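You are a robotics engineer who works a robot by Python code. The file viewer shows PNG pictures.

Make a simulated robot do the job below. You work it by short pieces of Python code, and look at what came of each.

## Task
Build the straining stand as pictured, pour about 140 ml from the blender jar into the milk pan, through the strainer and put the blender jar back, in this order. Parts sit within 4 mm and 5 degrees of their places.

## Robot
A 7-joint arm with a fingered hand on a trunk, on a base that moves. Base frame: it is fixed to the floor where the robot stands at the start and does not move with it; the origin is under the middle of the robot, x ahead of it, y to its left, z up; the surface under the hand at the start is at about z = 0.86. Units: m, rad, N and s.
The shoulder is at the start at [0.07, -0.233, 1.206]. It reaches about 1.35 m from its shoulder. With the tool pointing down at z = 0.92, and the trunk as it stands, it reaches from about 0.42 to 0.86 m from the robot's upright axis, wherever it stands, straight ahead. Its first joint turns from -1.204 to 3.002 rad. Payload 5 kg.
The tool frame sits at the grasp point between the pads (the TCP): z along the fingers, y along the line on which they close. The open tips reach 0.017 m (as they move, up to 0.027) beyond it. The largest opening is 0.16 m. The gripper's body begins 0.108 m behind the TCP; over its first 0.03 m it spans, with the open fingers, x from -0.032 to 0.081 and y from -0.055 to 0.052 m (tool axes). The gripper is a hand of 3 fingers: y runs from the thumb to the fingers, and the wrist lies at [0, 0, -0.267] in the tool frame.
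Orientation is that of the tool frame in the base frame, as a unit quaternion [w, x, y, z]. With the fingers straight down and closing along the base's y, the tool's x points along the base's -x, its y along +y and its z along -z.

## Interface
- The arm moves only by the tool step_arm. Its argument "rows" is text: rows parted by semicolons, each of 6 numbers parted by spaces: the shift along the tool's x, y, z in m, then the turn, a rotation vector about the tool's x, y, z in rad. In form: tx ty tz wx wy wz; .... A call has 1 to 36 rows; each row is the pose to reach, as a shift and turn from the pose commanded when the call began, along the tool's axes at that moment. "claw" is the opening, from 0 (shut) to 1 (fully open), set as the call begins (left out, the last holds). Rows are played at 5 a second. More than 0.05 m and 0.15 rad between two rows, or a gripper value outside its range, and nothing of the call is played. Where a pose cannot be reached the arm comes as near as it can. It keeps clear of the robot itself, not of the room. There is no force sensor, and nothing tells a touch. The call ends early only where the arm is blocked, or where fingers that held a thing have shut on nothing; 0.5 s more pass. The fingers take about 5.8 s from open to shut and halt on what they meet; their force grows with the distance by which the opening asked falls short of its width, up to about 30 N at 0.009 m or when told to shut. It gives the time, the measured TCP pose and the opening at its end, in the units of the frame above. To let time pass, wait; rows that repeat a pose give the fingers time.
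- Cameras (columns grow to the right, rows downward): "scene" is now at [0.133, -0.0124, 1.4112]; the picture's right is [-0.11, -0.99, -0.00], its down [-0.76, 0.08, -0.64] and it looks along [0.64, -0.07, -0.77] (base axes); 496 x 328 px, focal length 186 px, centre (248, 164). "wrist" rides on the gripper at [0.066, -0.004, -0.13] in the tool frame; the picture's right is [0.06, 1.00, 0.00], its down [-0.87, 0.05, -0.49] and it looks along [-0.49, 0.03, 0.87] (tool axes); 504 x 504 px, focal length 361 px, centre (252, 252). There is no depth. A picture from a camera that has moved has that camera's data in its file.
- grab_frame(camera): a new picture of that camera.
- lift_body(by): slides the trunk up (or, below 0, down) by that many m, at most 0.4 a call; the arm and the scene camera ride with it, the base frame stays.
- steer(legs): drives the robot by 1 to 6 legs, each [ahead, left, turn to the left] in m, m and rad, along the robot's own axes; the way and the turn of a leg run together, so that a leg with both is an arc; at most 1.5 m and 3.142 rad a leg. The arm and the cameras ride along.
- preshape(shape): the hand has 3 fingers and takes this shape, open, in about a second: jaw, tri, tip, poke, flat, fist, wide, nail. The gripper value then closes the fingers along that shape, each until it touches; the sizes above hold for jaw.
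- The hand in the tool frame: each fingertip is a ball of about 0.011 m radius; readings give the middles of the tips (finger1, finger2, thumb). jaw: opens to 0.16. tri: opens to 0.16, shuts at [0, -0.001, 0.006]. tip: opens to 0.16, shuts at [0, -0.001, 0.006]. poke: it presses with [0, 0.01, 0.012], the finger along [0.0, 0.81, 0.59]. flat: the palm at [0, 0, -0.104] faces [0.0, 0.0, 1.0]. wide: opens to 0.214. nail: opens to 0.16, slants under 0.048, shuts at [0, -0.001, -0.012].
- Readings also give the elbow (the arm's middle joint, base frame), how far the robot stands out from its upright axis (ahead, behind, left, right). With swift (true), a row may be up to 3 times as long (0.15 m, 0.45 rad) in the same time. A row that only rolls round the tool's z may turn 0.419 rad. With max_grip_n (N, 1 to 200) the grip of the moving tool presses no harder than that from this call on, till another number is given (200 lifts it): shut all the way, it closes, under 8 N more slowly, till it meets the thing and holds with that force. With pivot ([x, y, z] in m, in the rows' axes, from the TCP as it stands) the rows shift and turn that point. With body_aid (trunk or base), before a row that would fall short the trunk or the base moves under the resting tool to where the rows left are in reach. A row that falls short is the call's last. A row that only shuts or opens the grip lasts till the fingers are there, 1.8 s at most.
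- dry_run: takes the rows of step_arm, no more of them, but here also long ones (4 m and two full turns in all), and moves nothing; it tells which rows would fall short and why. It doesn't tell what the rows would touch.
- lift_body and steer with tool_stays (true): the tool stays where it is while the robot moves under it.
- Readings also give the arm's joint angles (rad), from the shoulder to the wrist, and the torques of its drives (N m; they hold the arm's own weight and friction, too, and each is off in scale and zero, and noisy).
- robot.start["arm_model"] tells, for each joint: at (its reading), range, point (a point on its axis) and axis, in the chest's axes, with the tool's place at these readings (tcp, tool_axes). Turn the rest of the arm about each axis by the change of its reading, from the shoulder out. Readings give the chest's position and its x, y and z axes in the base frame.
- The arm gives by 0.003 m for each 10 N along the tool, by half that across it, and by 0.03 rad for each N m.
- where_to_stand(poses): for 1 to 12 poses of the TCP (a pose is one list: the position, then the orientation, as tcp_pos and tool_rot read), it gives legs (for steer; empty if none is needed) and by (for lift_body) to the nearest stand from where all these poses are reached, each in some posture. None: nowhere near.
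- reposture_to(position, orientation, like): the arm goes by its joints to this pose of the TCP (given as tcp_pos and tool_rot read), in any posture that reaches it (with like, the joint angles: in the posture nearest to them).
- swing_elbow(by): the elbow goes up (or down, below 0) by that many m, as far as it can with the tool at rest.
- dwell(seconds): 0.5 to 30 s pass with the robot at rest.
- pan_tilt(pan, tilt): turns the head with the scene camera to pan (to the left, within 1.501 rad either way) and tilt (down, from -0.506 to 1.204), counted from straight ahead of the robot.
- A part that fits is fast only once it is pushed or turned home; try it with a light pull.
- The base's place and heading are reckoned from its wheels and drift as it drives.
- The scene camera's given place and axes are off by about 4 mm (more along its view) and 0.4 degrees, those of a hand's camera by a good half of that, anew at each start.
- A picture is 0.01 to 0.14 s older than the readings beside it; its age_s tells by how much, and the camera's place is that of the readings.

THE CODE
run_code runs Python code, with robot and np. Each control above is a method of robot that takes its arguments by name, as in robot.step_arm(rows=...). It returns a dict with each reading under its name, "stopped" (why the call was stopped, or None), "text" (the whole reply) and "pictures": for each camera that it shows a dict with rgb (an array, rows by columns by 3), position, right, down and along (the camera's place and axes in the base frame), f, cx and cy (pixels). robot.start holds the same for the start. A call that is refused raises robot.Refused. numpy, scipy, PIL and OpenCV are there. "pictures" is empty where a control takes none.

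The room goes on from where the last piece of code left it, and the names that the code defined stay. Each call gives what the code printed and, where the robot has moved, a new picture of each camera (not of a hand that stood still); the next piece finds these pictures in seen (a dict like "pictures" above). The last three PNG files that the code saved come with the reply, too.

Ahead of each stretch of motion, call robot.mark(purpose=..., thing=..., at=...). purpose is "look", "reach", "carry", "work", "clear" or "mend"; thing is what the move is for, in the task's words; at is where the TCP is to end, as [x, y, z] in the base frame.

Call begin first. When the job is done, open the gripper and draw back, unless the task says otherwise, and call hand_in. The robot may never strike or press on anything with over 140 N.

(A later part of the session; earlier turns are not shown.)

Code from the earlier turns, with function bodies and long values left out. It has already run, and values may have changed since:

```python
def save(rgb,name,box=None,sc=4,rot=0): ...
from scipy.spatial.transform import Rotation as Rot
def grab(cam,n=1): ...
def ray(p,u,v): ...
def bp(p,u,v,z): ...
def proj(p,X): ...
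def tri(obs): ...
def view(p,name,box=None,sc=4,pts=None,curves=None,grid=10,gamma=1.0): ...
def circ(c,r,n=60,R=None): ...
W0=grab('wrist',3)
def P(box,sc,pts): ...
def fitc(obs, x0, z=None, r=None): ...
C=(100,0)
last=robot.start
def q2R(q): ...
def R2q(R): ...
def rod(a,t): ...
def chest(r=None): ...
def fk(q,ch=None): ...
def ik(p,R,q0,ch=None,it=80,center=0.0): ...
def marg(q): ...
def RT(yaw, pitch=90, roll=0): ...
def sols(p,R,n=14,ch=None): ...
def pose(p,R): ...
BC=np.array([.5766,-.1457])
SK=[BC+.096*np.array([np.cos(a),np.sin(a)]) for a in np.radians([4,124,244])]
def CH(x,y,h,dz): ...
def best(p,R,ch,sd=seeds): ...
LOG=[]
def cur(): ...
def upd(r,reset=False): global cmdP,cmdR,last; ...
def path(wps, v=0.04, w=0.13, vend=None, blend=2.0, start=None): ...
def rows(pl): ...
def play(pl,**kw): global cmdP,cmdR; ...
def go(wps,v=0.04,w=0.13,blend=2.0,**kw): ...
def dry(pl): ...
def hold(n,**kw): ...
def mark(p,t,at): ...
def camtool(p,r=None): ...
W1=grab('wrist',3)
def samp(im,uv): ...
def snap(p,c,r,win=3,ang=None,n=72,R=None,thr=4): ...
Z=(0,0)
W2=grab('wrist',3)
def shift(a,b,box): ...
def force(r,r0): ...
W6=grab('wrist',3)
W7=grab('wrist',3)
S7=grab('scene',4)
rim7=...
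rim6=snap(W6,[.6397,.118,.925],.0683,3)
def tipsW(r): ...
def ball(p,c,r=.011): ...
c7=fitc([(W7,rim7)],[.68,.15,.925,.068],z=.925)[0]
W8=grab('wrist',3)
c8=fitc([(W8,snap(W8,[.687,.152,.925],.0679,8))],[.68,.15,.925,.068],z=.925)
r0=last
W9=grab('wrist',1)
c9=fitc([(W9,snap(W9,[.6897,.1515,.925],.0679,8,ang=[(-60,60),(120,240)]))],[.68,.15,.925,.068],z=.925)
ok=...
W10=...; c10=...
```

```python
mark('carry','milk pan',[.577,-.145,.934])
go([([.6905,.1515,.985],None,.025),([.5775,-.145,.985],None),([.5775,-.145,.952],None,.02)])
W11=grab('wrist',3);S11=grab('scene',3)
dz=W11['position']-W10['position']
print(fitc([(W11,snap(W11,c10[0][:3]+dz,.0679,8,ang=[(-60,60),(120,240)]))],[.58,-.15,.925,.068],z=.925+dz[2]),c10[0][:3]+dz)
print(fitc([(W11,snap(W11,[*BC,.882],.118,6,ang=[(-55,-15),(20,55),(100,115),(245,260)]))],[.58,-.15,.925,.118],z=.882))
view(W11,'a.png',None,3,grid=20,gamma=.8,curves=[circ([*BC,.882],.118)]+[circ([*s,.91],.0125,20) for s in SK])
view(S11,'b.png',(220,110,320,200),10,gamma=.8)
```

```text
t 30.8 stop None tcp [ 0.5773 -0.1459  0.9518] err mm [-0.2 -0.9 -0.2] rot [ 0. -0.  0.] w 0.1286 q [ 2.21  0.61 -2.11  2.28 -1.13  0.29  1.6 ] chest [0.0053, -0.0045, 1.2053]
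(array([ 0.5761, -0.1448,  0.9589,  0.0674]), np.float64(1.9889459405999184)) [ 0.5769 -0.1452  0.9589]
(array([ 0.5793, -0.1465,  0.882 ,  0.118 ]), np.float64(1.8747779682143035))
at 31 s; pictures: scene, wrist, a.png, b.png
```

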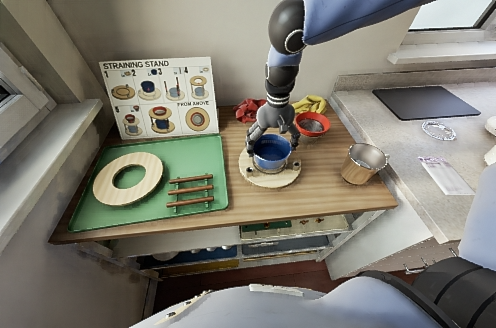

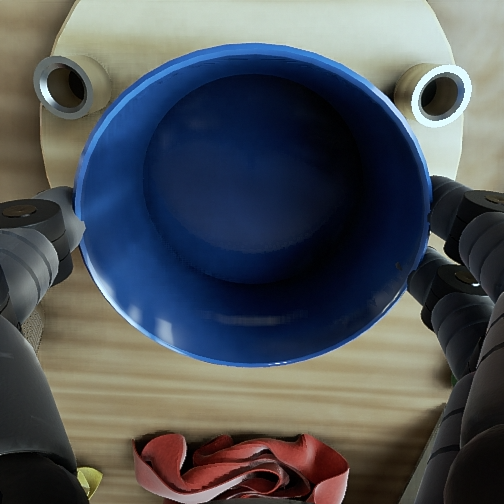

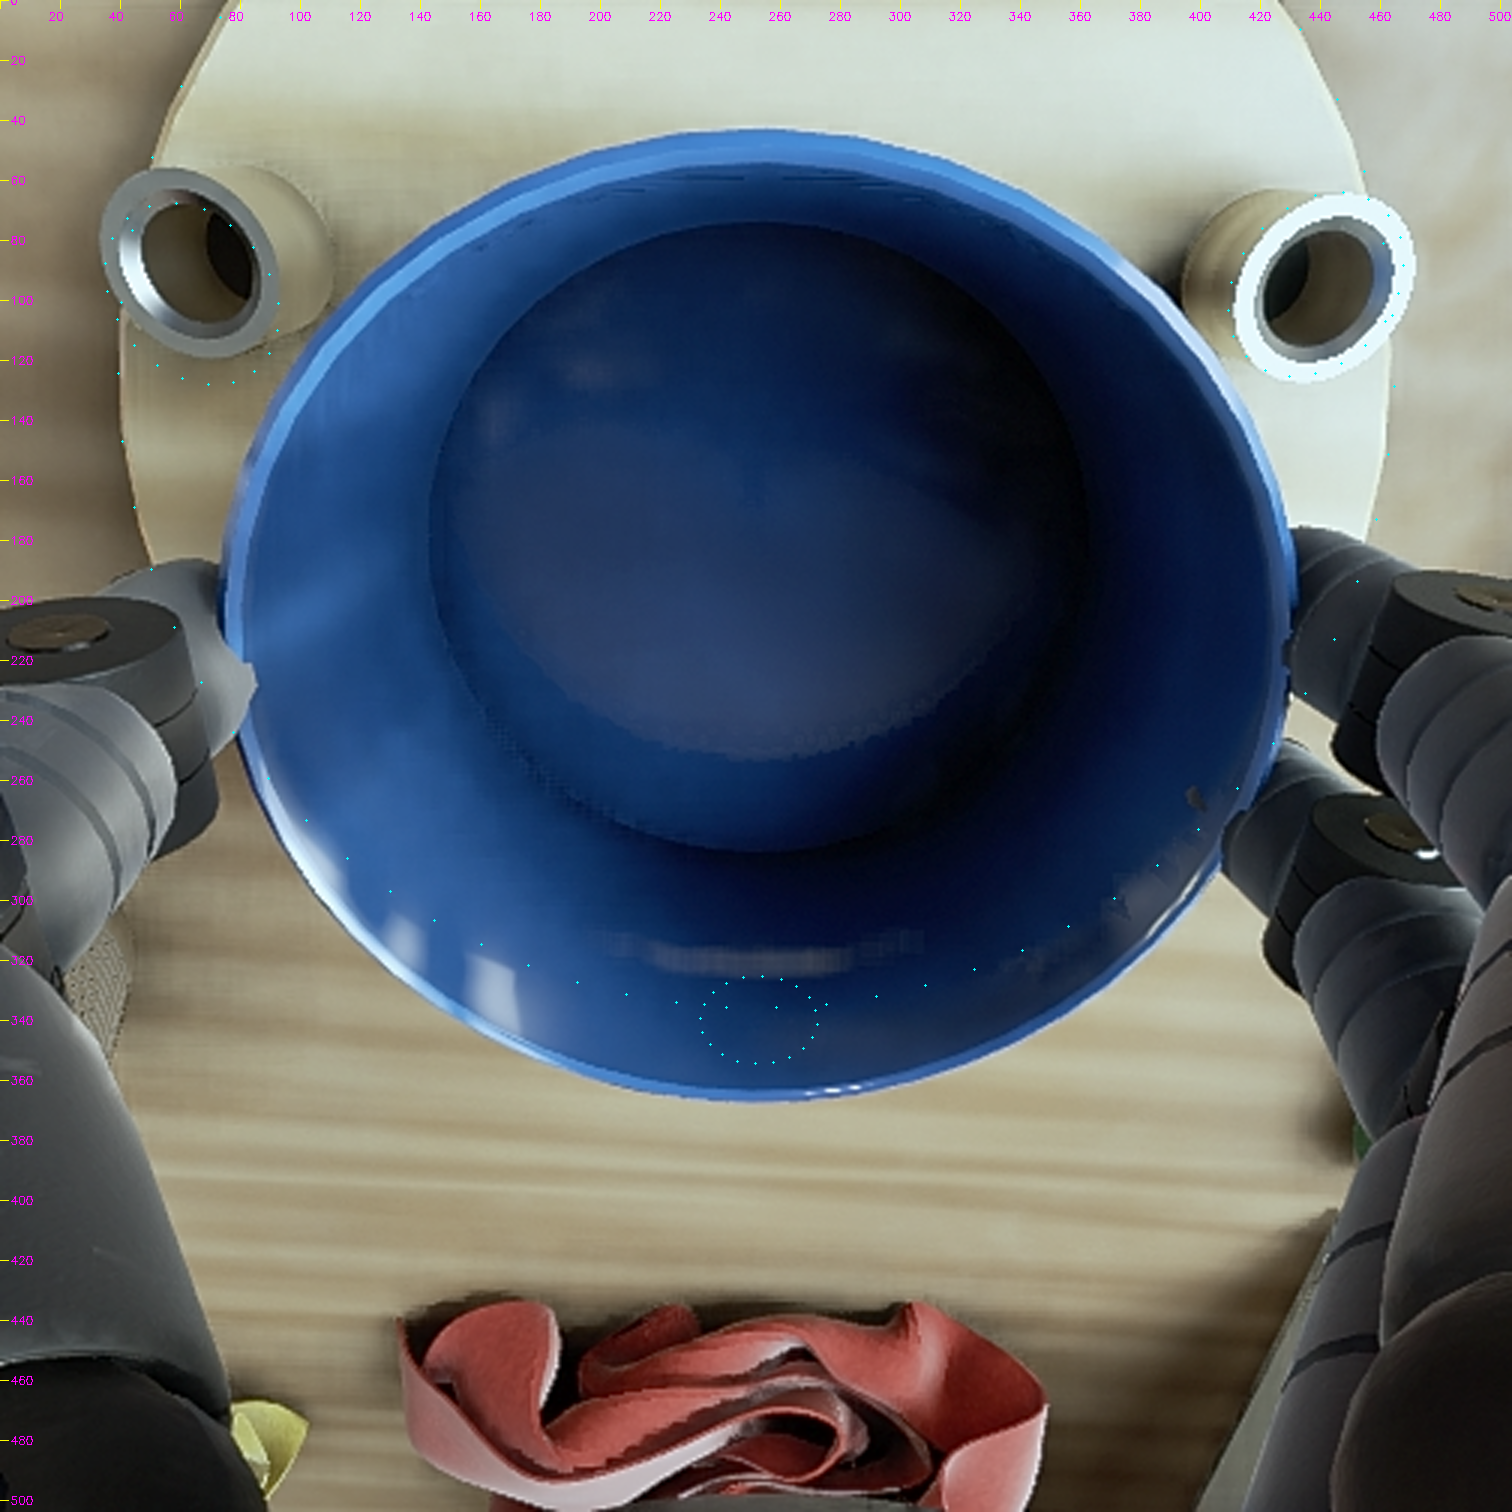

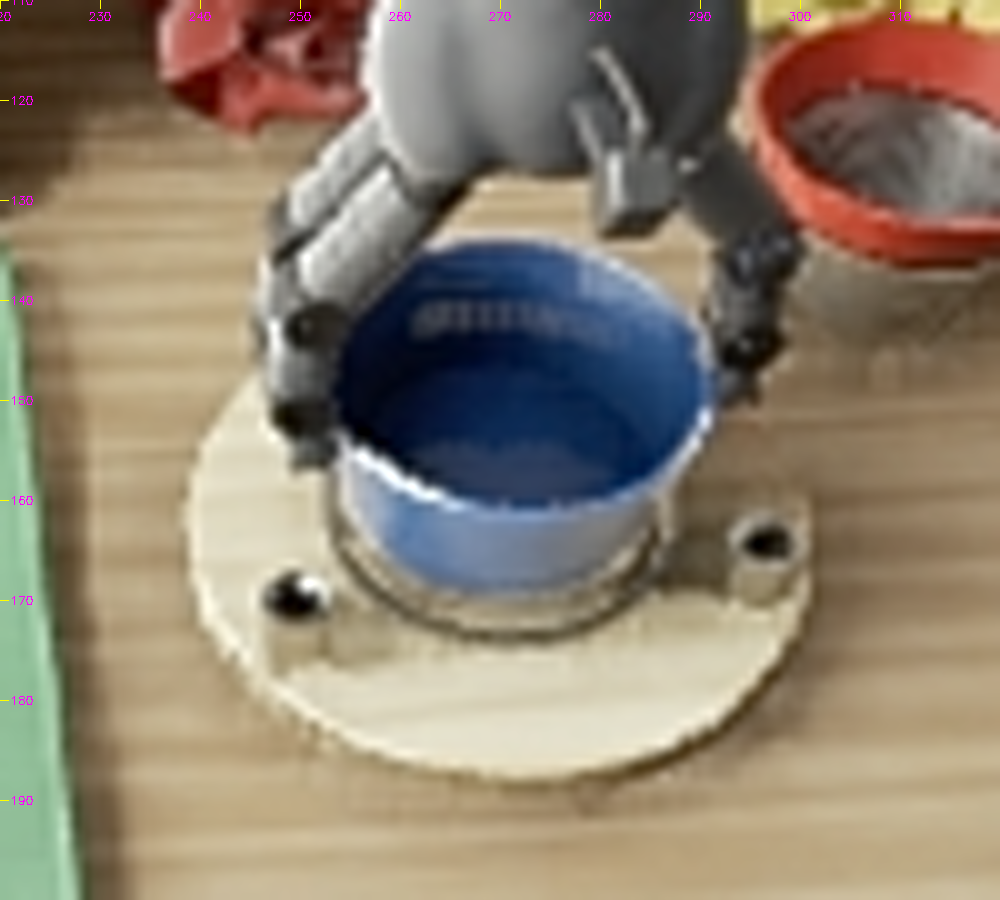

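```python
def fit_iter(p,c,r,z,wins=(4,2),**kw):
    c=np.array([c[0],c[1],z,r])
    for w in wins:
        pts=snap(p,c[:3],c[3],w,**kw);c,e=fitc([(p,pts)],c,z=z)
        d=np.array([np.linalg.norm(bp(p,u,v,z)[:2]-c[:2])-c[3] for u,v in pts]);k=np.abs(d)<2*d.std()+1e-5
        pts=[q for q,kk in zip(pts,k) if kk];c,e=fitc([(p,pts)],c,z=z)
    return c,e,pts
s3p=P(Z,3,[(100,235),(120,188),(170,168),(240,200),(279,290),(258,340),(210,357),(135,322)])
s2p=P(Z,3,[(1234,310),(1270,228),(1350,193),(1395,210),(1415,262),(1380,345),(1300,382),(1255,362)])
s1p=P(C,4,[(420,368),(460,325),(500,368),(460,412)])
for z in (.902,.906,.91,.914):
    a,e=fitc([(W11,s2p)],[.52,-.06,z,.013],z=z);b,e2=fitc([(W11,s3p)],[.53,-.23,z,.013],z=z);c,e3=fitc([(W0,s1p)],[.67,-.14,z,.013],z=z)
    d=a[:2]-b[:2];m=(a[:2]+b[:2])/2;n=np.array([d[1],-d[0]])
    print(z,a,b,c,'side',np.linalg.norm(d).round(4),'R',(np.linalg.norm(d)/3**.5).round(4),'centre',m+n/12**.5,'third',m+n*.75**.5,np.degrees(np.arctan2(n[1],n[0])).round(2))
print(fitc([(W11,P(Z,3,[(1256,305),(1340,216),(1394,268),(1310,363),(1282,245),(1367,332)]))],[.52,-.06,.908,.01],z=.908),fitc([(W11,P(Z,3,[(1265,300),(1333,229),(1374,272),(1307,346),(1286,252),(1354,322)]))],[.52,-.06,.908,.01],z=.905))
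print('seat inner',fitc([(W0,P(C,4,[(252,10),(320,180),(465,247),(610,178),(660,15)]))],[.58,-.15,.88,.06],z=.888))
```

```text
0.902 [ 0.5239 -0.0608  0.902   0.0135] [ 0.5313 -0.2353  0.902   0.0133] [ 0.6731 -0.1425  0.902   0.0131] side 0.1747 R 0.1009 centre [ 0.578  -0.1459] third [ 0.6788 -0.1416] 2.45
0.906 [ 0.5236 -0.0627  0.906   0.0132] [ 0.5309 -0.2334  0.906   0.013 ] [ 0.6727 -0.1422  0.906   0.013 ] side 0.1708 R 0.0986 centre [ 0.5765 -0.1459] third [ 0.675  -0.1417] 2.45
0.91 [ 0.5232 -0.0647  0.91    0.0129] [ 0.5304 -0.2315  0.91    0.0127] [ 0.6723 -0.1418  0.91    0.0129] side 0.167 R 0.0964 centre [ 0.575 -0.146] third [ 0.6713 -0.1419] 2.45
0.914 [ 0.5229 -0.0666  0.914   0.0126] [ 0.5299 -0.2296  0.914   0.0124] [ 0.6719 -0.1415  0.914   0.0128] side 0.1631 R 0.0942 centre [ 0.5735 -0.1461] third [ 0.6676 -0.1421] 2.45
(array([ 0.5235, -0.0636,  0.908 ,  0.01  ]), np.float64(0.22972690749312583)) (array([ 0.5235, -0.063 ,  0.905 ,  0.0081]), np.float64(0.1452742468440529))
seat inner (array([ 0.5768, -0.1461,  0.888 ,  0.062 ]), np.float64(0.3182813762384962))
at 31 s; pictures: none, as the robot has not moved
```

```python
r0=last
go([([.577,-.1458,.931],None,.008)],blend=1)
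F=force(last,r0);print(F,last['fingertips'])
if F[2]<4:
    go([([.577,-.1458,.9285],None,.008)],blend=.5);print(force(last,r0))
W12=grab('wrist',3);S12=grab('scene',3)
view(S12,'b.png',(220,110,320,200),10,gamma=.8)
```

```text
t 31.7 stop None tcp [ 0.5748 -0.1463  0.9351] err mm [-2.2 -0.5  4.1] rot [-0.11 -0.11  0.  ] w 0.1279 q [ 2.18  0.6  -2.11  2.29 -1.13  0.25  1.61] chest [0.0055, -0.0034, 1.2049]
[0.6 0.1 9.2] [[0.0157, 0.0735, 0.0071], [-0.0149, 0.074, 0.0069], [0.0, -0.0772, 0.0063]]
at 32 s; pictures: scene, wrist, b.png
```

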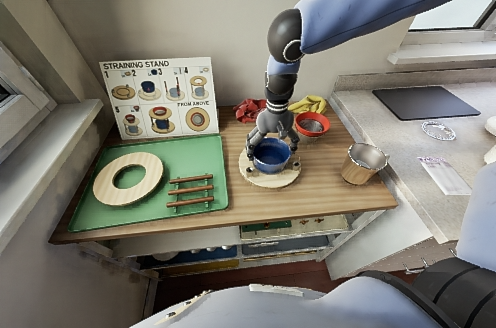

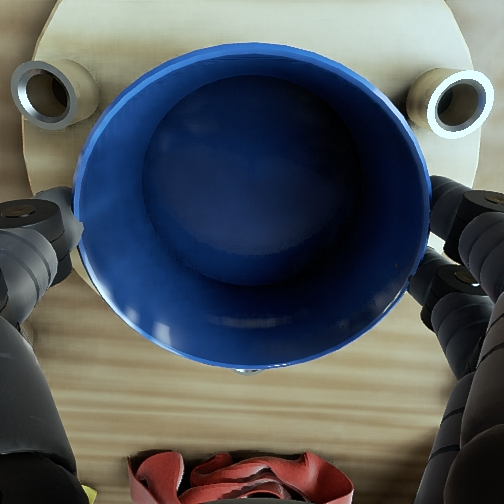

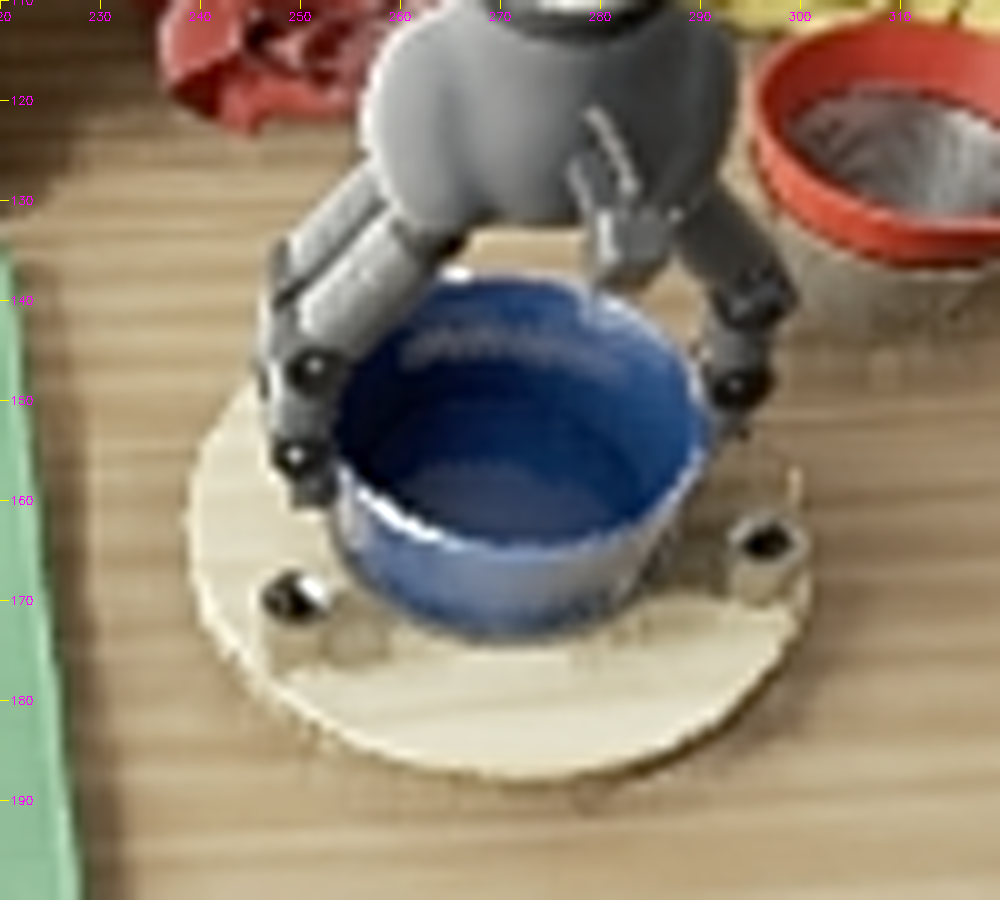

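```python
BC=np.array([.576,-.146]);SK=[BC+.0975*np.array([np.cos(a),np.sin(a)]) for a in np.radians([2.45,122.45,242.45])]
for yaw in (10,25,35):
  for s in SK:
    print(yaw,s.round(3),end=' ');dry([(np.array([*s,1.0]),RT(yaw,0))])
print(fit_iter(W12,SK[1],.013,.908)[:2],fit_iter(W12,SK[2],.013,.908)[:2])
```

```text
10 [ 0.673 -0.142] 1 would fall short: row 1 (row 1: joint 4 at its end (1 is at the shoulder); short by 0.022 m and 0.576 rad; the last pose is in reach with the trunk moved by 0.05 m; with body_aid the robot looks for a place from which the rows are in reach)
fingertips at the last pose, as now bent (base frame): [[0.691, -0.212, 1.016], [0.691, -0.213, 0.986], [0.664, -0.065, 1.001]]
10 [ 0.524 -0.064] 1 would fall short: row 1 (row 1: joint 4 at its end (1 is at the shoulder); short by 0.068 m and 1.693 rad; the last pose is in reach with the trunk moved by 0.15 m; with body_aid the robot looks for a place from which the rows are in reach)
fingertips at the last pose, as now bent (base frame): [[0.542, -0.134, 1.015], [0.542, -0.135, 0.985], [0.515, 0.014, 1.0]]
10 [ 0.531 -0.232] 1 would fall short: row 1 (row 1: joint 4 at its end (1 is at the shoulder); short by 0.057 m and 1.431 rad; the last pose is in reach with the trunk moved by 0.15 m; with body_aid the robot looks for a place from which the rows are in reach)
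fingertips at the last pose, as now bent (base frame): [[0.548, -0.303, 1.016], [0.549, -0.304, 0.986], [0.522, -0.155, 1.0]]
25 [ 0.673 -0.142] 1 every row is in reach
fingertips at the last pose, as now bent (base frame): [[0.709, -0.205, 1.016], [0.709, -0.206, 0.986], [0.645, -0.069, 1.0]]
25 [ 0.524 -0.064] 1 would fall short: row 1 (row 1: joint 4 at its end (1 is at the shoulder); short by 0.054 m and 1.239 rad; the last pose is in reach with the trunk moved by 0.15 m; with body_aid the robot looks for a place from which the rows are in reach)
fingertips at the last pose, as now bent (base frame): [[0.559, -0.126, 1.015], [0.56, -0.127, 0.985], [0.495, 0.009, 1.0]]
25 [ 0.531 -0.232] 1 would fall short: row 1 (row 1: joint 4 at its end (1 is at the shoulder); short by 0.039 m and 0.908 rad; the last pose is in reach with the trunk moved by 0.15 m; with body_aid the robot looks for a place from which the rows are in reach)
fingertips at the last pose, as now bent (base frame): [[0.566, -0.295, 1.016], [0.567, -0.296, 0.986], [0.502, -0.159, 1.0]]
35 [ 0.673 -0.142] 1 every row is in reach
fingertips at the last pose, as now bent (base frame): [[0.719, -0.197, 1.016], [0.72, -0.198, 0.986], [0.633, -0.075, 1.0]]
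35 [ 0.524 -0.064] 1 would fall short: row 1 (row 1: joint 4 at its end (1 is at the shoulder); short by 0.044 m and 0.96 rad; the last pose is in reach with the trunk moved by 0.15 m; with body_aid the robot looks for a place from which the rows are in reach)
fingertips at the last pose, as now bent (base frame): [[0.57, -0.119, 1.015], [0.57, -0.12, 0.985], [0.483, 0.003, 1.0]]
35 [ 0.531 -0.232] 1 would fall short: row 1 (row 1: joint 4 at its end (1 is at the shoulder); short by 0.023 m and 0.541 rad; the last pose is in reach with the trunk moved by 0.1 m; with body_aid the robot looks for a place from which the rows are in reach)
fingertips at the last pose, as now bent (base frame): [[0.576, -0.288, 1.016], [0.577, -0.289, 0.986], [0.49, -0.165, 1.0]]
(array([ 0.5233, -0.0637,  0.908 ,  0.0131]), np.float64(0.195897848233782)) (array([ 0.5302, -0.232 ,  0.908 ,  0.0129]), np.float64(0.15747728019502114))
at 32 s; pictures: scene, wrist
```

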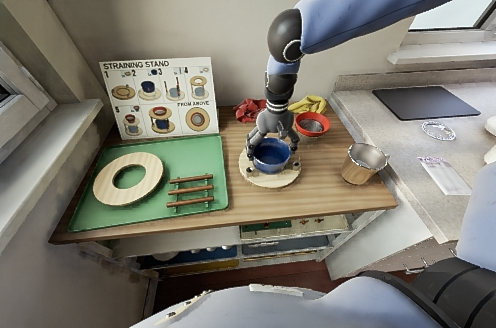

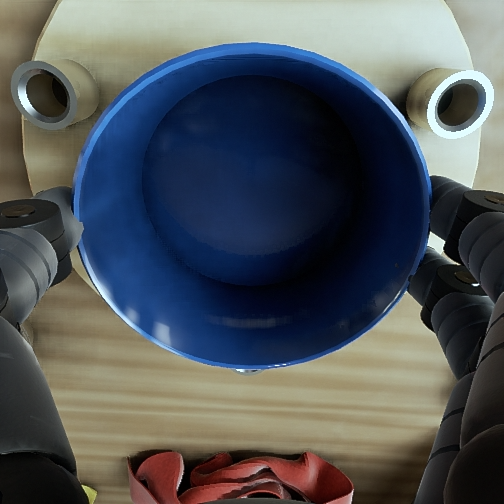

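```python
mark('clear','milk pan',[.577,-.146,1.13])
hold(1,claw=.93)
upd(robot.lift_body(by=.2),True)
W13=grab('wrist',3);S13=grab('scene',3)
print(fit_iter(W13,BC,.0679,.941)[:2],[fit_iter(W13,s,.013,.908)[:2] for s in SK])
view(W13,'a.png',(80,0,420,240),4,grid=20,curves=[circ([*BC,.941],.0679)]+[circ([*s,.908],.013,20) for s in SK])
view(S13,'b.png',(80,130,400,260),5)
qa,e=ik(np.array([.53,.10,.95]),RT(-87),last['joint angles'],center=.3);print(qa,e)
qb,e=ik(np.array([*SK[0],1.07]),RT(25,0),[.45,1,-1.4,2.2,.8,-.3,2.2],center=.3);print(qb,e)
Rp=None;tot=0
for t in np.linspace(0,1,11):
    p,R,pts,_=fk(qa+(qb-qa)*t)
    if Rp is not None: tot+=Rot.from_matrix(R@Rp.T).magnitude()
    Rp=R;print(p.round(2),R[:,2].round(2),R[:,0].round(2),pts[3].round(2),pts[4].round(2),round(tot,2))
```

```text
t 33.0 stop None tcp [ 0.576  -0.1454  0.9316] err mm [-1.   0.4  0.6] rot [ 0.   -0.    0.11] w 0.1482 q [ 2.17  0.61 -2.12  2.29 -1.13  0.25  1.61] chest [0.006, -0.0034, 1.2046]
t 36.0 stop None tcp [ 0.5755 -0.1463  1.1299] err mm [0. 0. 0.] rot [0. 0. 0.] w 0.1483 q [ 2.18  0.6  -2.12  2.29 -1.12  0.25  1.61] chest [0.0062, -0.0044, 1.405]
(array([ 0.5751, -0.146 ,  0.941 ,  0.0679]), np.float64(0.6704372051138989)) [(array([ 0.6732, -0.1419,  0.908 ,  0.0101]), np.float64(0.27651062144514643)), (array([ 0.5236, -0.0656,  0.908 ,  0.0112]), np.float64(0.5553862928043545)), (array([ 0.5295, -0.2345,  0.908 ,  0.0113]), np.float64(0.6910191193931919))]
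[ 1.7506  0.1314 -1.9945  2.0763 -1.1367 -0.0304  0.2767] 6.560895979662402e-08
[ 0.2759  1.0043 -1.065   2.3346  0.6441 -0.4048  2.1422] 1.9058588067492403e-07
[0.53 0.1  0.95] [-0.  0. -1.] [ 0.05 -1.   -0.  ] [ 0.63 -0.27  1.49] [0.53 0.1  1.31] 0
[0.47 0.17 0.94] [-0.15  0.28 -0.95] [-0.22 -0.94 -0.24] [ 0.63 -0.32  1.41] [0.53 0.07 1.28] 0.41
[0.44 0.23 0.96] [-0.22  0.54 -0.81] [-0.54 -0.77 -0.36] [ 0.61 -0.37  1.33] [0.53 0.04 1.25] 0.84
[0.44 0.27 1.  ] [-0.22  0.75 -0.63] [-0.81 -0.5  -0.31] [ 0.58 -0.41  1.26] [0.53 0.01 1.22] 1.27
[0.46 0.29 1.04] [-0.13  0.89 -0.43] [-0.97 -0.21 -0.13] [ 0.54 -0.46  1.2 ] [ 0.52 -0.04  1.19] 1.7
[0.5  0.27 1.07] [ 0.03  0.97 -0.25] [-0.99  0.06  0.13] [ 0.49 -0.5   1.15] [ 0.51 -0.08  1.15] 2.12
[0.55 0.23 1.09] [ 0.23  0.97 -0.12] [-0.87  0.25  0.42] [ 0.43 -0.55  1.11] [ 0.49 -0.12  1.12] 2.54
[0.6  0.16 1.1 ] [ 0.44  0.9  -0.03] [-0.65  0.34  0.68] [ 0.37 -0.59  1.08] [ 0.46 -0.17  1.09] 2.94
[0.64 0.07 1.09] [0.63 0.78 0.01] [-0.4   0.31  0.86] [ 0.3  -0.62  1.07] [ 0.43 -0.22  1.07] 3.32
[ 0.67 -0.03  1.08] [0.79 0.61 0.02] [-0.16  0.19  0.97] [ 0.24 -0.66  1.07] [ 0.4  -0.27  1.05] 3.68
[ 0.67 -0.14  1.07] [0.91 0.42 0.  ] [-0.  0.  1.] [ 0.18 -0.69  1.09] [ 0.36 -0.31  1.04] 4.01
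at 36 s; pictures: scene, wrist, a.png, b.png
```

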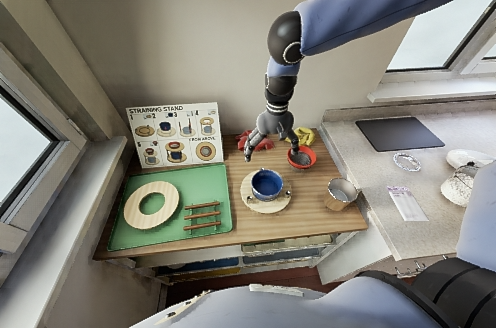

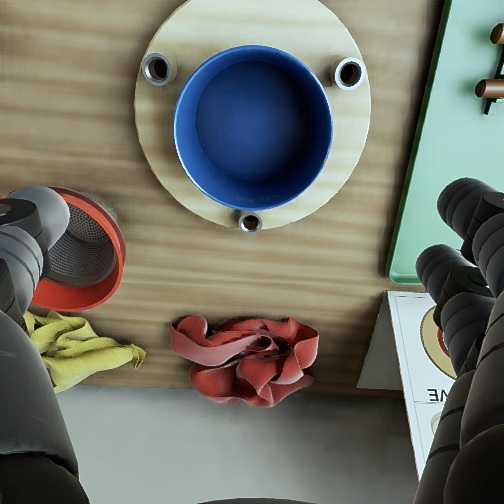

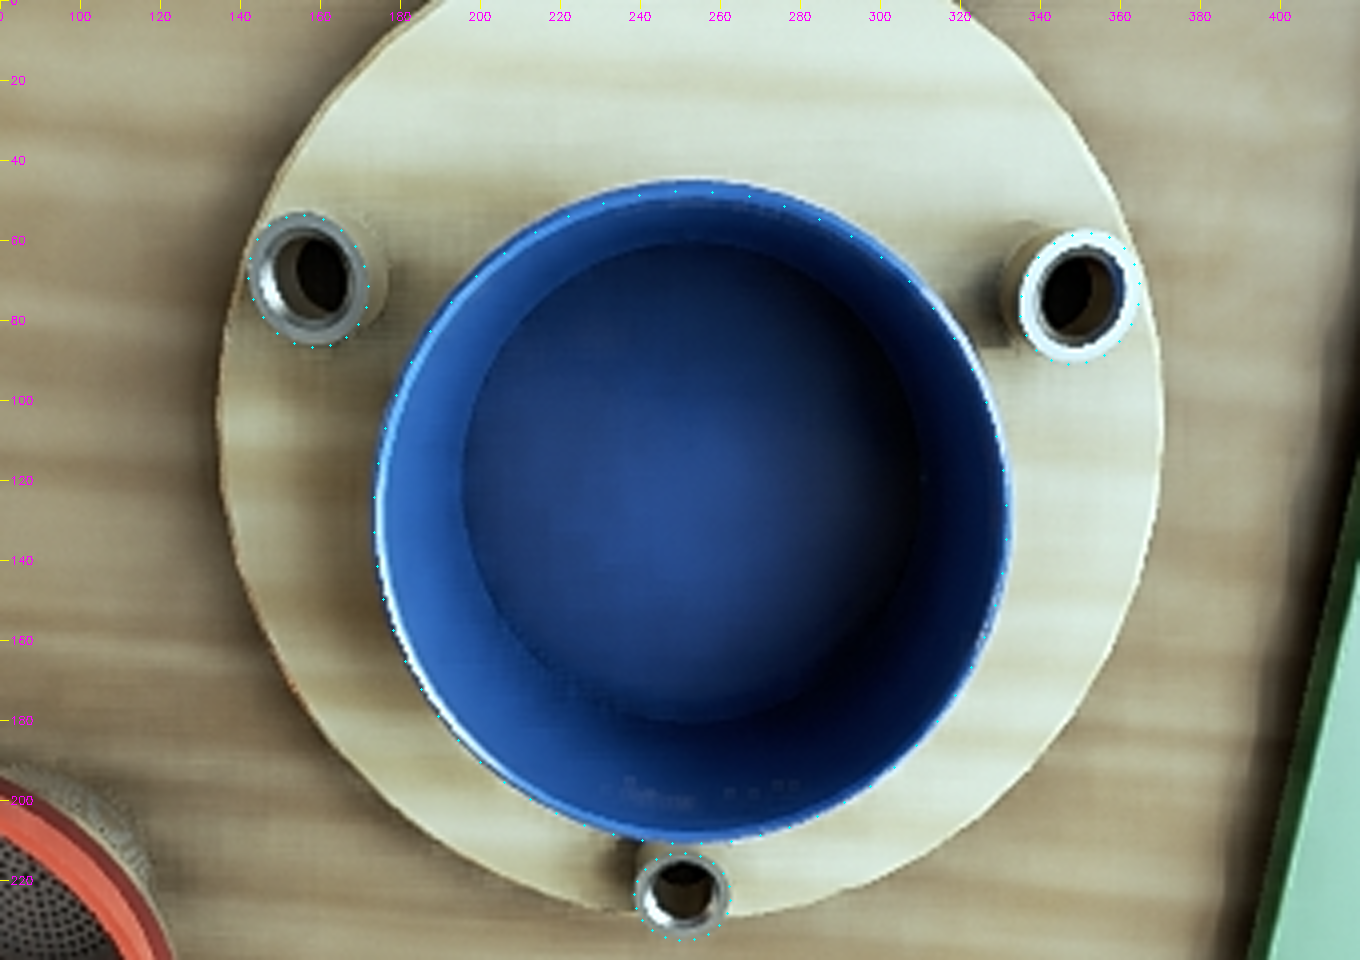

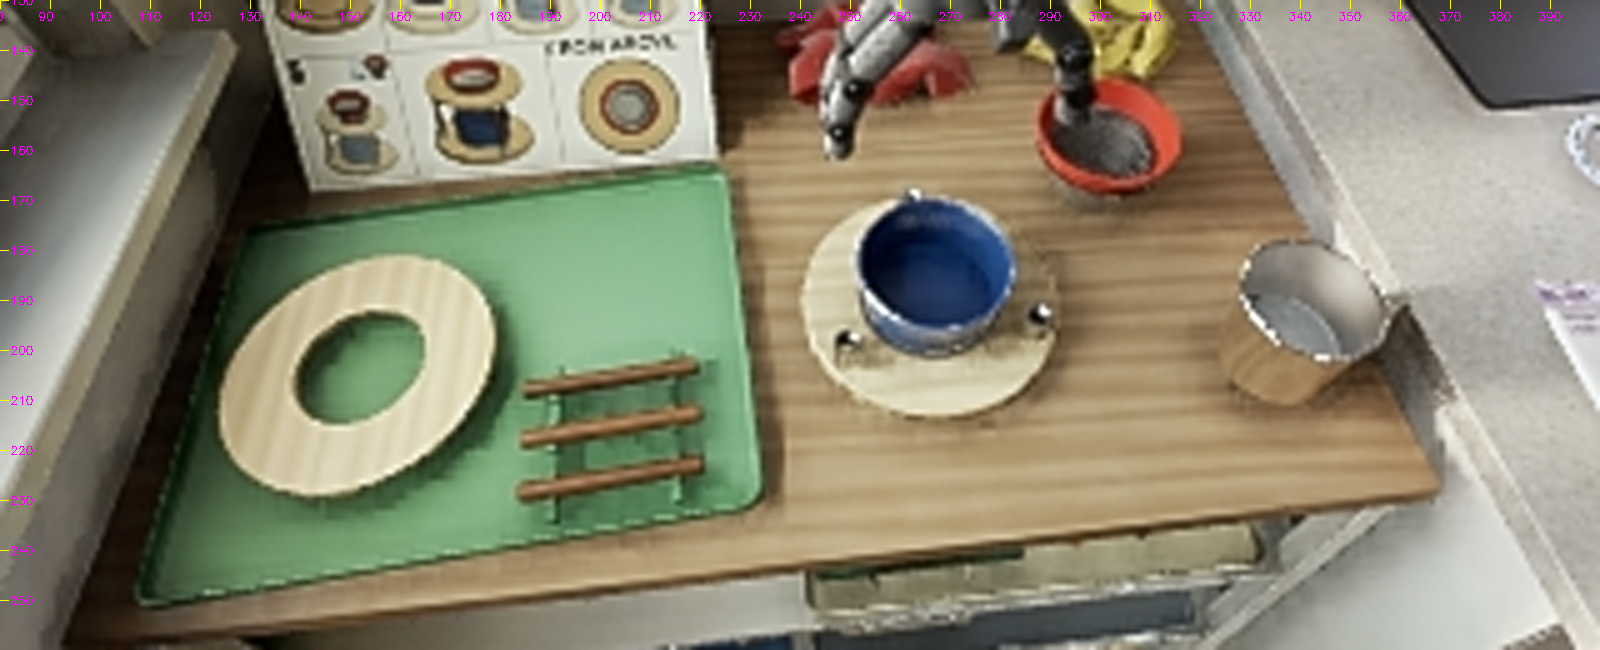

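```python
mark('reach','first rod',[.527,.12,.89])
go([([.527,.12,1.0],RT(-86.5)),([.527,.12,.945],None,.015)],w=.11,claw=.16)
W14=grab('wrist',3);S14=grab('scene',3)
print(last['fingertips'])
view(W14,'a.png',None,3,grid=20,gamma=.7)
view(S14,'b.png',(150,130,260,240),9,gamma=.7)
view(W13,'c.png',(440,0,504,130),9,gamma=.7)
```

```text
t 40.7 stop None tcp [0.5283 0.12   0.9464] err mm [ 1.3 -0.   1.4] rot [ 0.08  0.08 -0.58] w 0.025 q [ 1.89  0.01 -2.14  2.07 -0.93  0.03  0.35] chest [0.0064, -0.0033, 1.4043]
[[0.0157, 0.0225, 0.0057], [-0.0151, 0.0224, 0.0076], [-0.0005, -0.0249, 0.0056]]
at 41 s; pictures: scene, wrist, a.png, b.png, c.png
```

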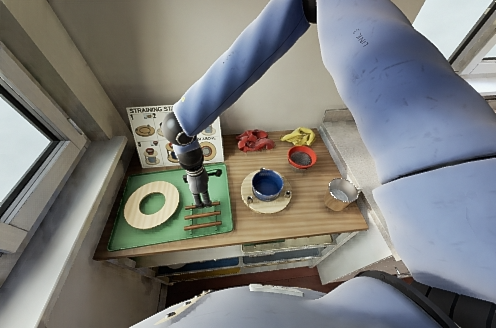

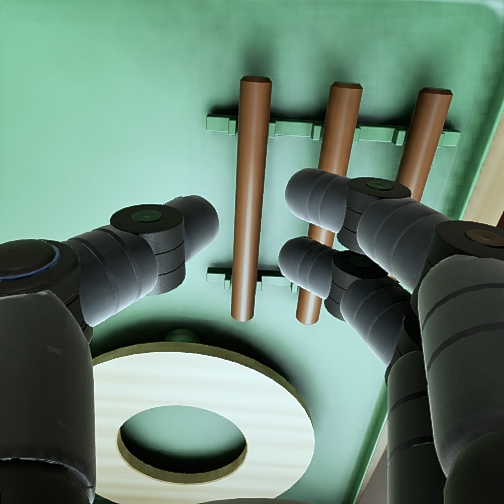

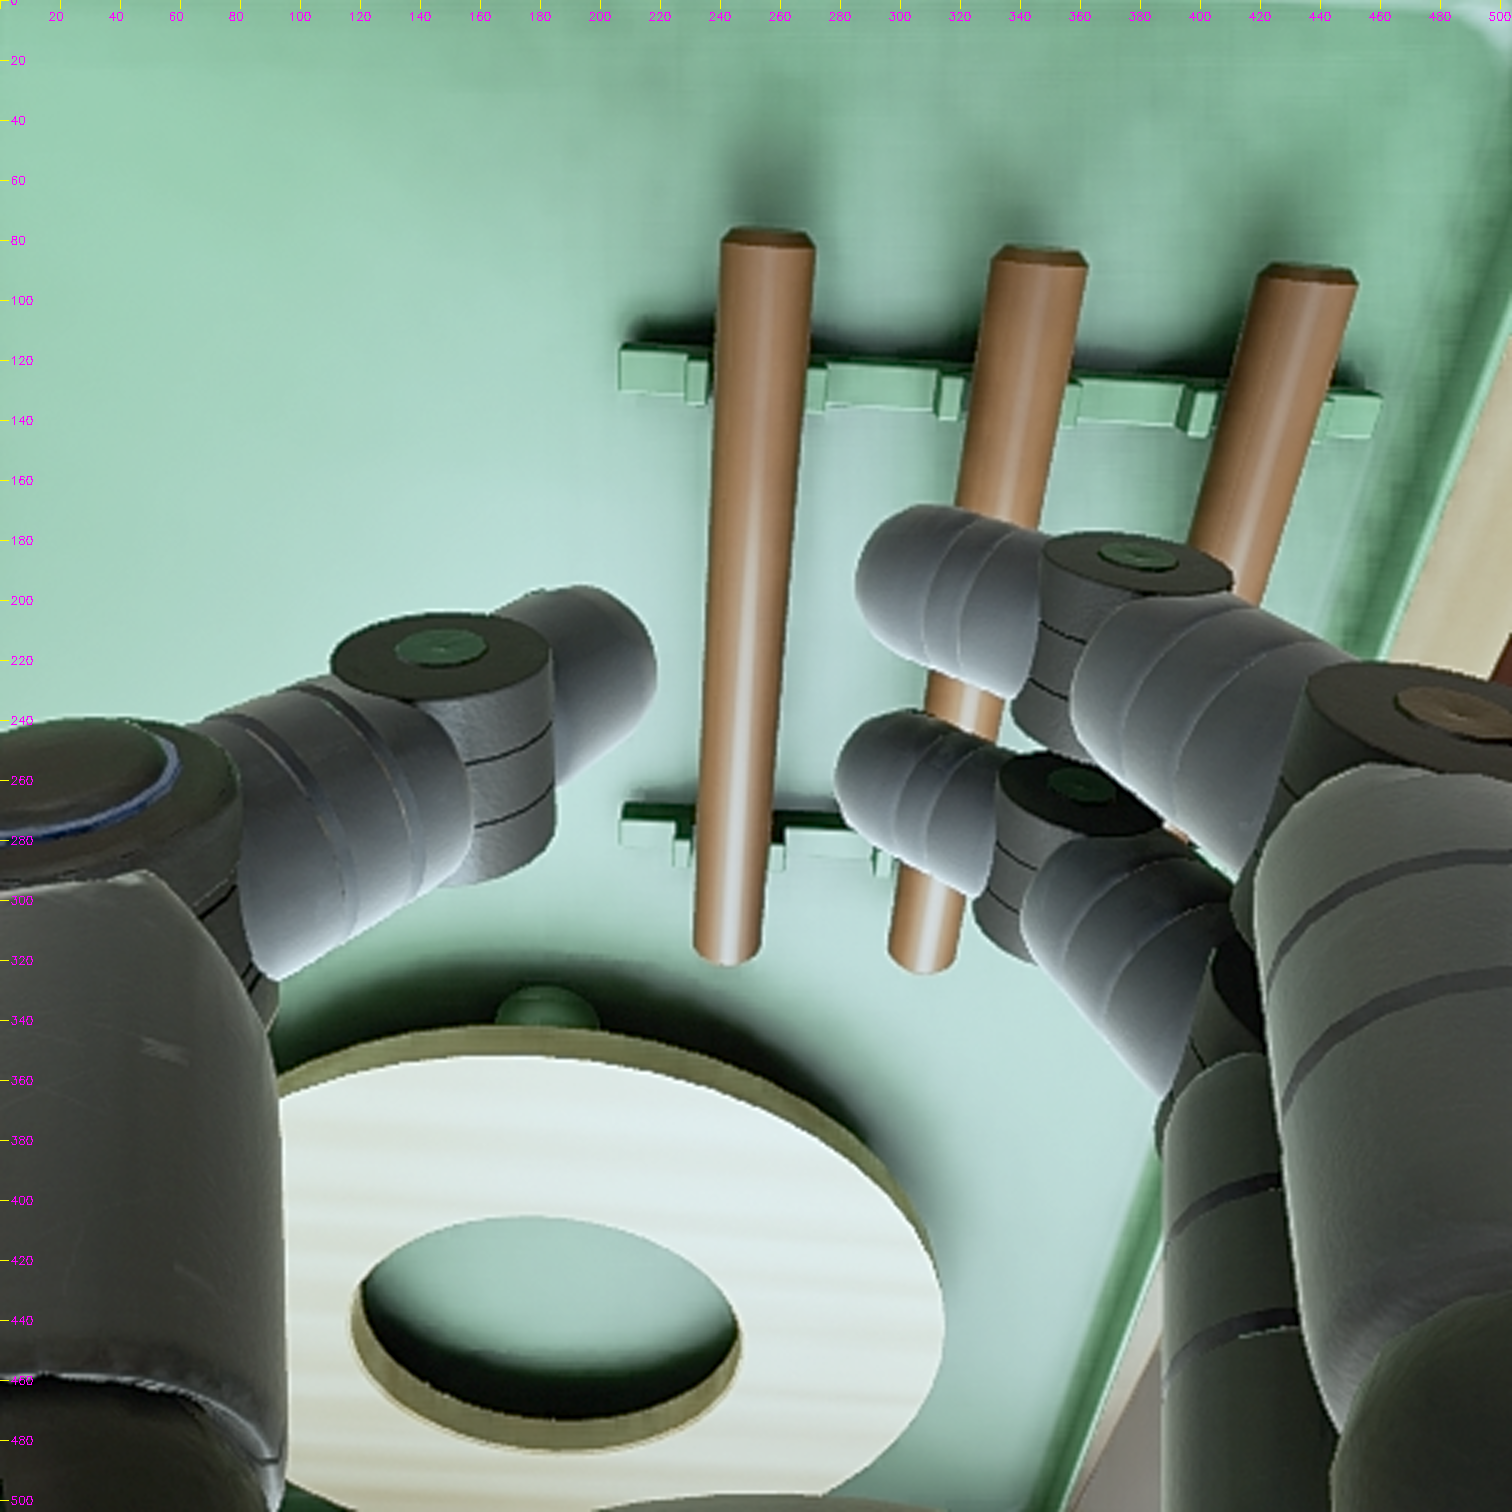

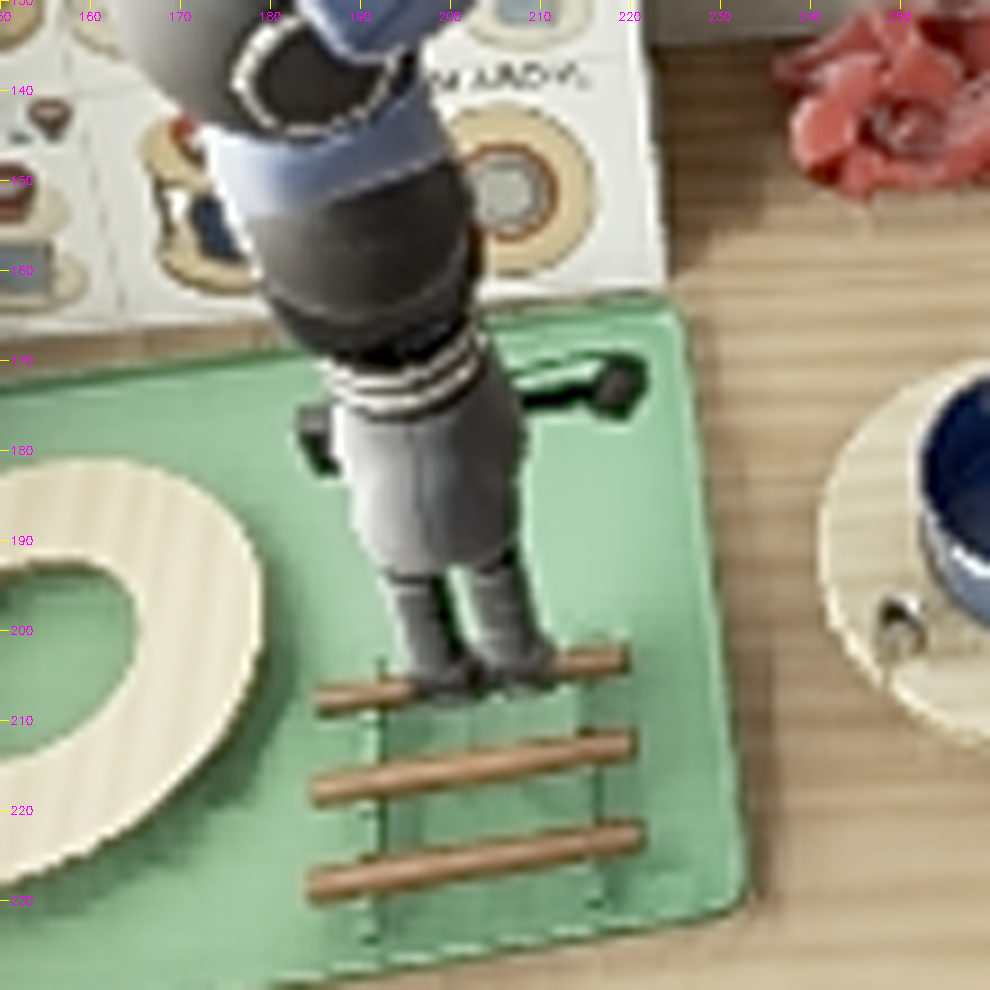

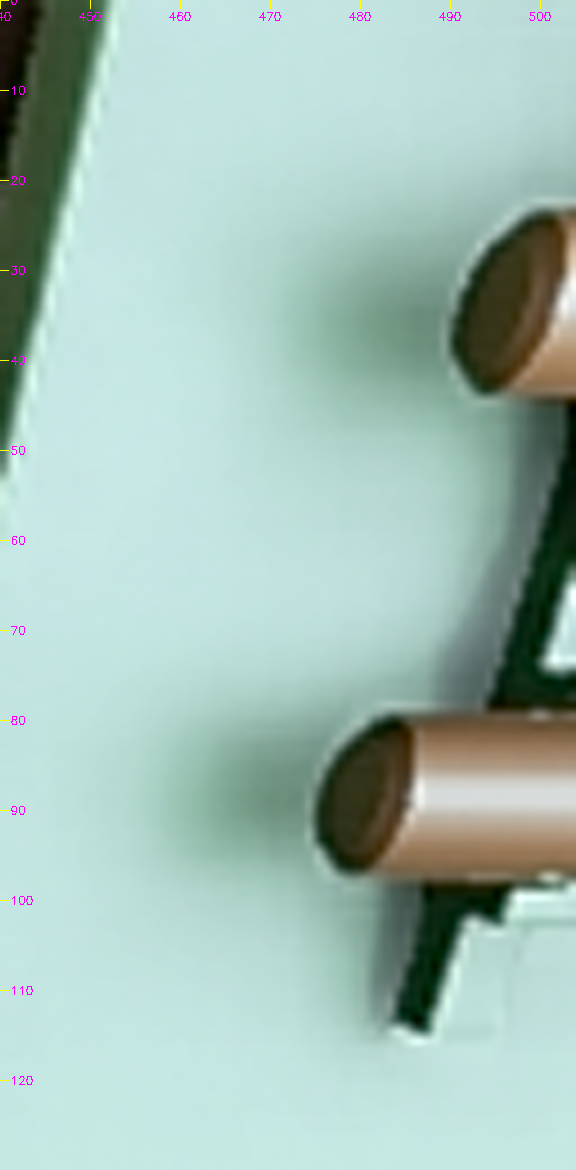

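```python
D=(440,0)
print('rod1 end',tri([(W14,769/3,232/3),(W13,*P(D,9,[(357,793)])[0])]))
print('rod2 end',tri([(W14,1040/3,249/3),(W13,*P(D,9,[(497,303)])[0])]))
print('rack',tri([(W14,619/3,345/3),(W1,680/3,62/3)]),tri([(W14,619/3,390/3),(W1,706/3,62/3)]),tri([(W14,620/3,819/3),(W1,1057/3,65/3)]))
for z in (.885,.89,.895):
    a=[bp(W14,u/3,v/3,z) for u,v in [(720,243),(816,248),(693,945),(761,948)]]
    print(z,(a[0]+a[1])/2,(a[2]+a[3])/2,np.linalg.norm(a[0]-a[1]).round(4),np.linalg.norm(a[2]-a[3]).round(4))
def bpl(p,u,v,n,d0):
    d=ray(p,u,v);return p['position']+d*((d0-p['position'])@n)/(d@n)
tp,tR=cur()
for q in [(298,412),(310,470),(645,380),(300,330),(480,310),(240,215),(470,190)]: print(tR.T@(bpl(S14,*P((150,130),9,[q])[0],tR[:,1],tp)-tp))
for q,x in [((1137,557),.028),((1455,715),.029),((441,648),.013)]: print('joint',tR.T@(bpl(W14,q[0]/3,q[1]/3,tR[:,0],tp+x*tR[:,0])-tp))
ro14=P(Z,3,[(285,1097),(380,1068),(510,1055),(650,1068),(800,1122),(900,1205),(945,1320),(915,1430),(870,1490)])
ri14=P(Z,3,[(350,1320),(400,1250),(535,1216),(680,1255),(742,1345),(690,1425),(570,1451),(420,1413)])
ro1=P((380,0),7,[(440,5),(360,170),(310,400),(294,630),(330,880),(420,1080),(560,1205)])
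print('ring out',fitc([(W14,ro14),(W1,ro1)],[.55,.35,.895,.112]))
print('ring in',fitc([(W14,ri14),(W1,P((380,0),7,[(862,280),(812,500),(860,725)]))],[.55,.35,.895,.055]))
```

```text
rod1 end (array([0.53  , 0.0677, 0.8835]), [array([3.84, 1.13]), array([-1.02,  2.14])])
rod2 end (array([0.4854, 0.0656, 0.8813]), [array([3.42, 1.92]), array([-1.72,  2.25])])
rack (array([0.5554, 0.0908, 0.8679]), [array([2.1 , 1.85]), array([-1.06,  1.74])]) (array([0.5549, 0.098 , 0.8706]), [array([1.75, 1.43]), array([-0.84,  1.49])]) (array([0.5497, 0.1909, 0.8717]), [array([1.42, 0.71]), array([-0.72,  1.52])])
0.885 [0.5319 0.0693 0.885 ] [0.5239 0.2133 0.885 ] 0.0155 0.0154
0.89 [0.532  0.0689 0.89  ] [0.5242 0.2091 0.89  ] 0.0151 0.015
0.895 [0.5321 0.0686 0.895 ] [0.5245 0.205  0.895 ] 0.0147 0.0146
[-0.0482  0.     -0.1605]
[-0.0533  0.     -0.1235]
[ 0.0806 -0.     -0.154 ]
[-0.0355  0.     -0.2066]
[ 0.0273  0.     -0.2059]
[-0.0389  0.     -0.2666]
[ 0.035   0.     -0.2663]
joint [ 0.028   0.0404 -0.0162]
joint [ 0.029   0.0538 -0.0545]
joint [ 0.013  -0.0364 -0.018 ]
ring out (array([0.5588, 0.3639, 0.8893, 0.1162]), np.float64(1.707480397407849))
ring in (array([0.5599, 0.3623, 0.8883, 0.0559]), np.float64(0.6952000966156492))
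at 41 s; pictures: none, as the robot has not moved
```

```python
t=bp(W14,620/3,819/3,.872);print('rack foot',bpl(W14,622/3,802/3,np.array([0,1.,0]),t))
print('prong',bpl(W14,673/3,838/3,np.array([0,1.,0]),t))
r14=last
view(W14,'a.png',(170,100,370,340),7,gamma=.7,curves=[ball(W14,c) for c in tipsW(r14)])
print(camtool(W14))
view(W1,'b.png',(200,0,380,40),9,gamma=.7)
```

```text
rack foot [0.551  0.1902 0.8648]
prong [0.5384 0.1902 0.8776]
(array([ 0.0646, -0.004 , -0.1307]), array([[ 0.0636, -0.8696, -0.4898],
       [ 0.9979,  0.055 ,  0.0319],
       [-0.0008, -0.4908,  0.8713]]))
at 41 s; pictures: a.png, b.png
```

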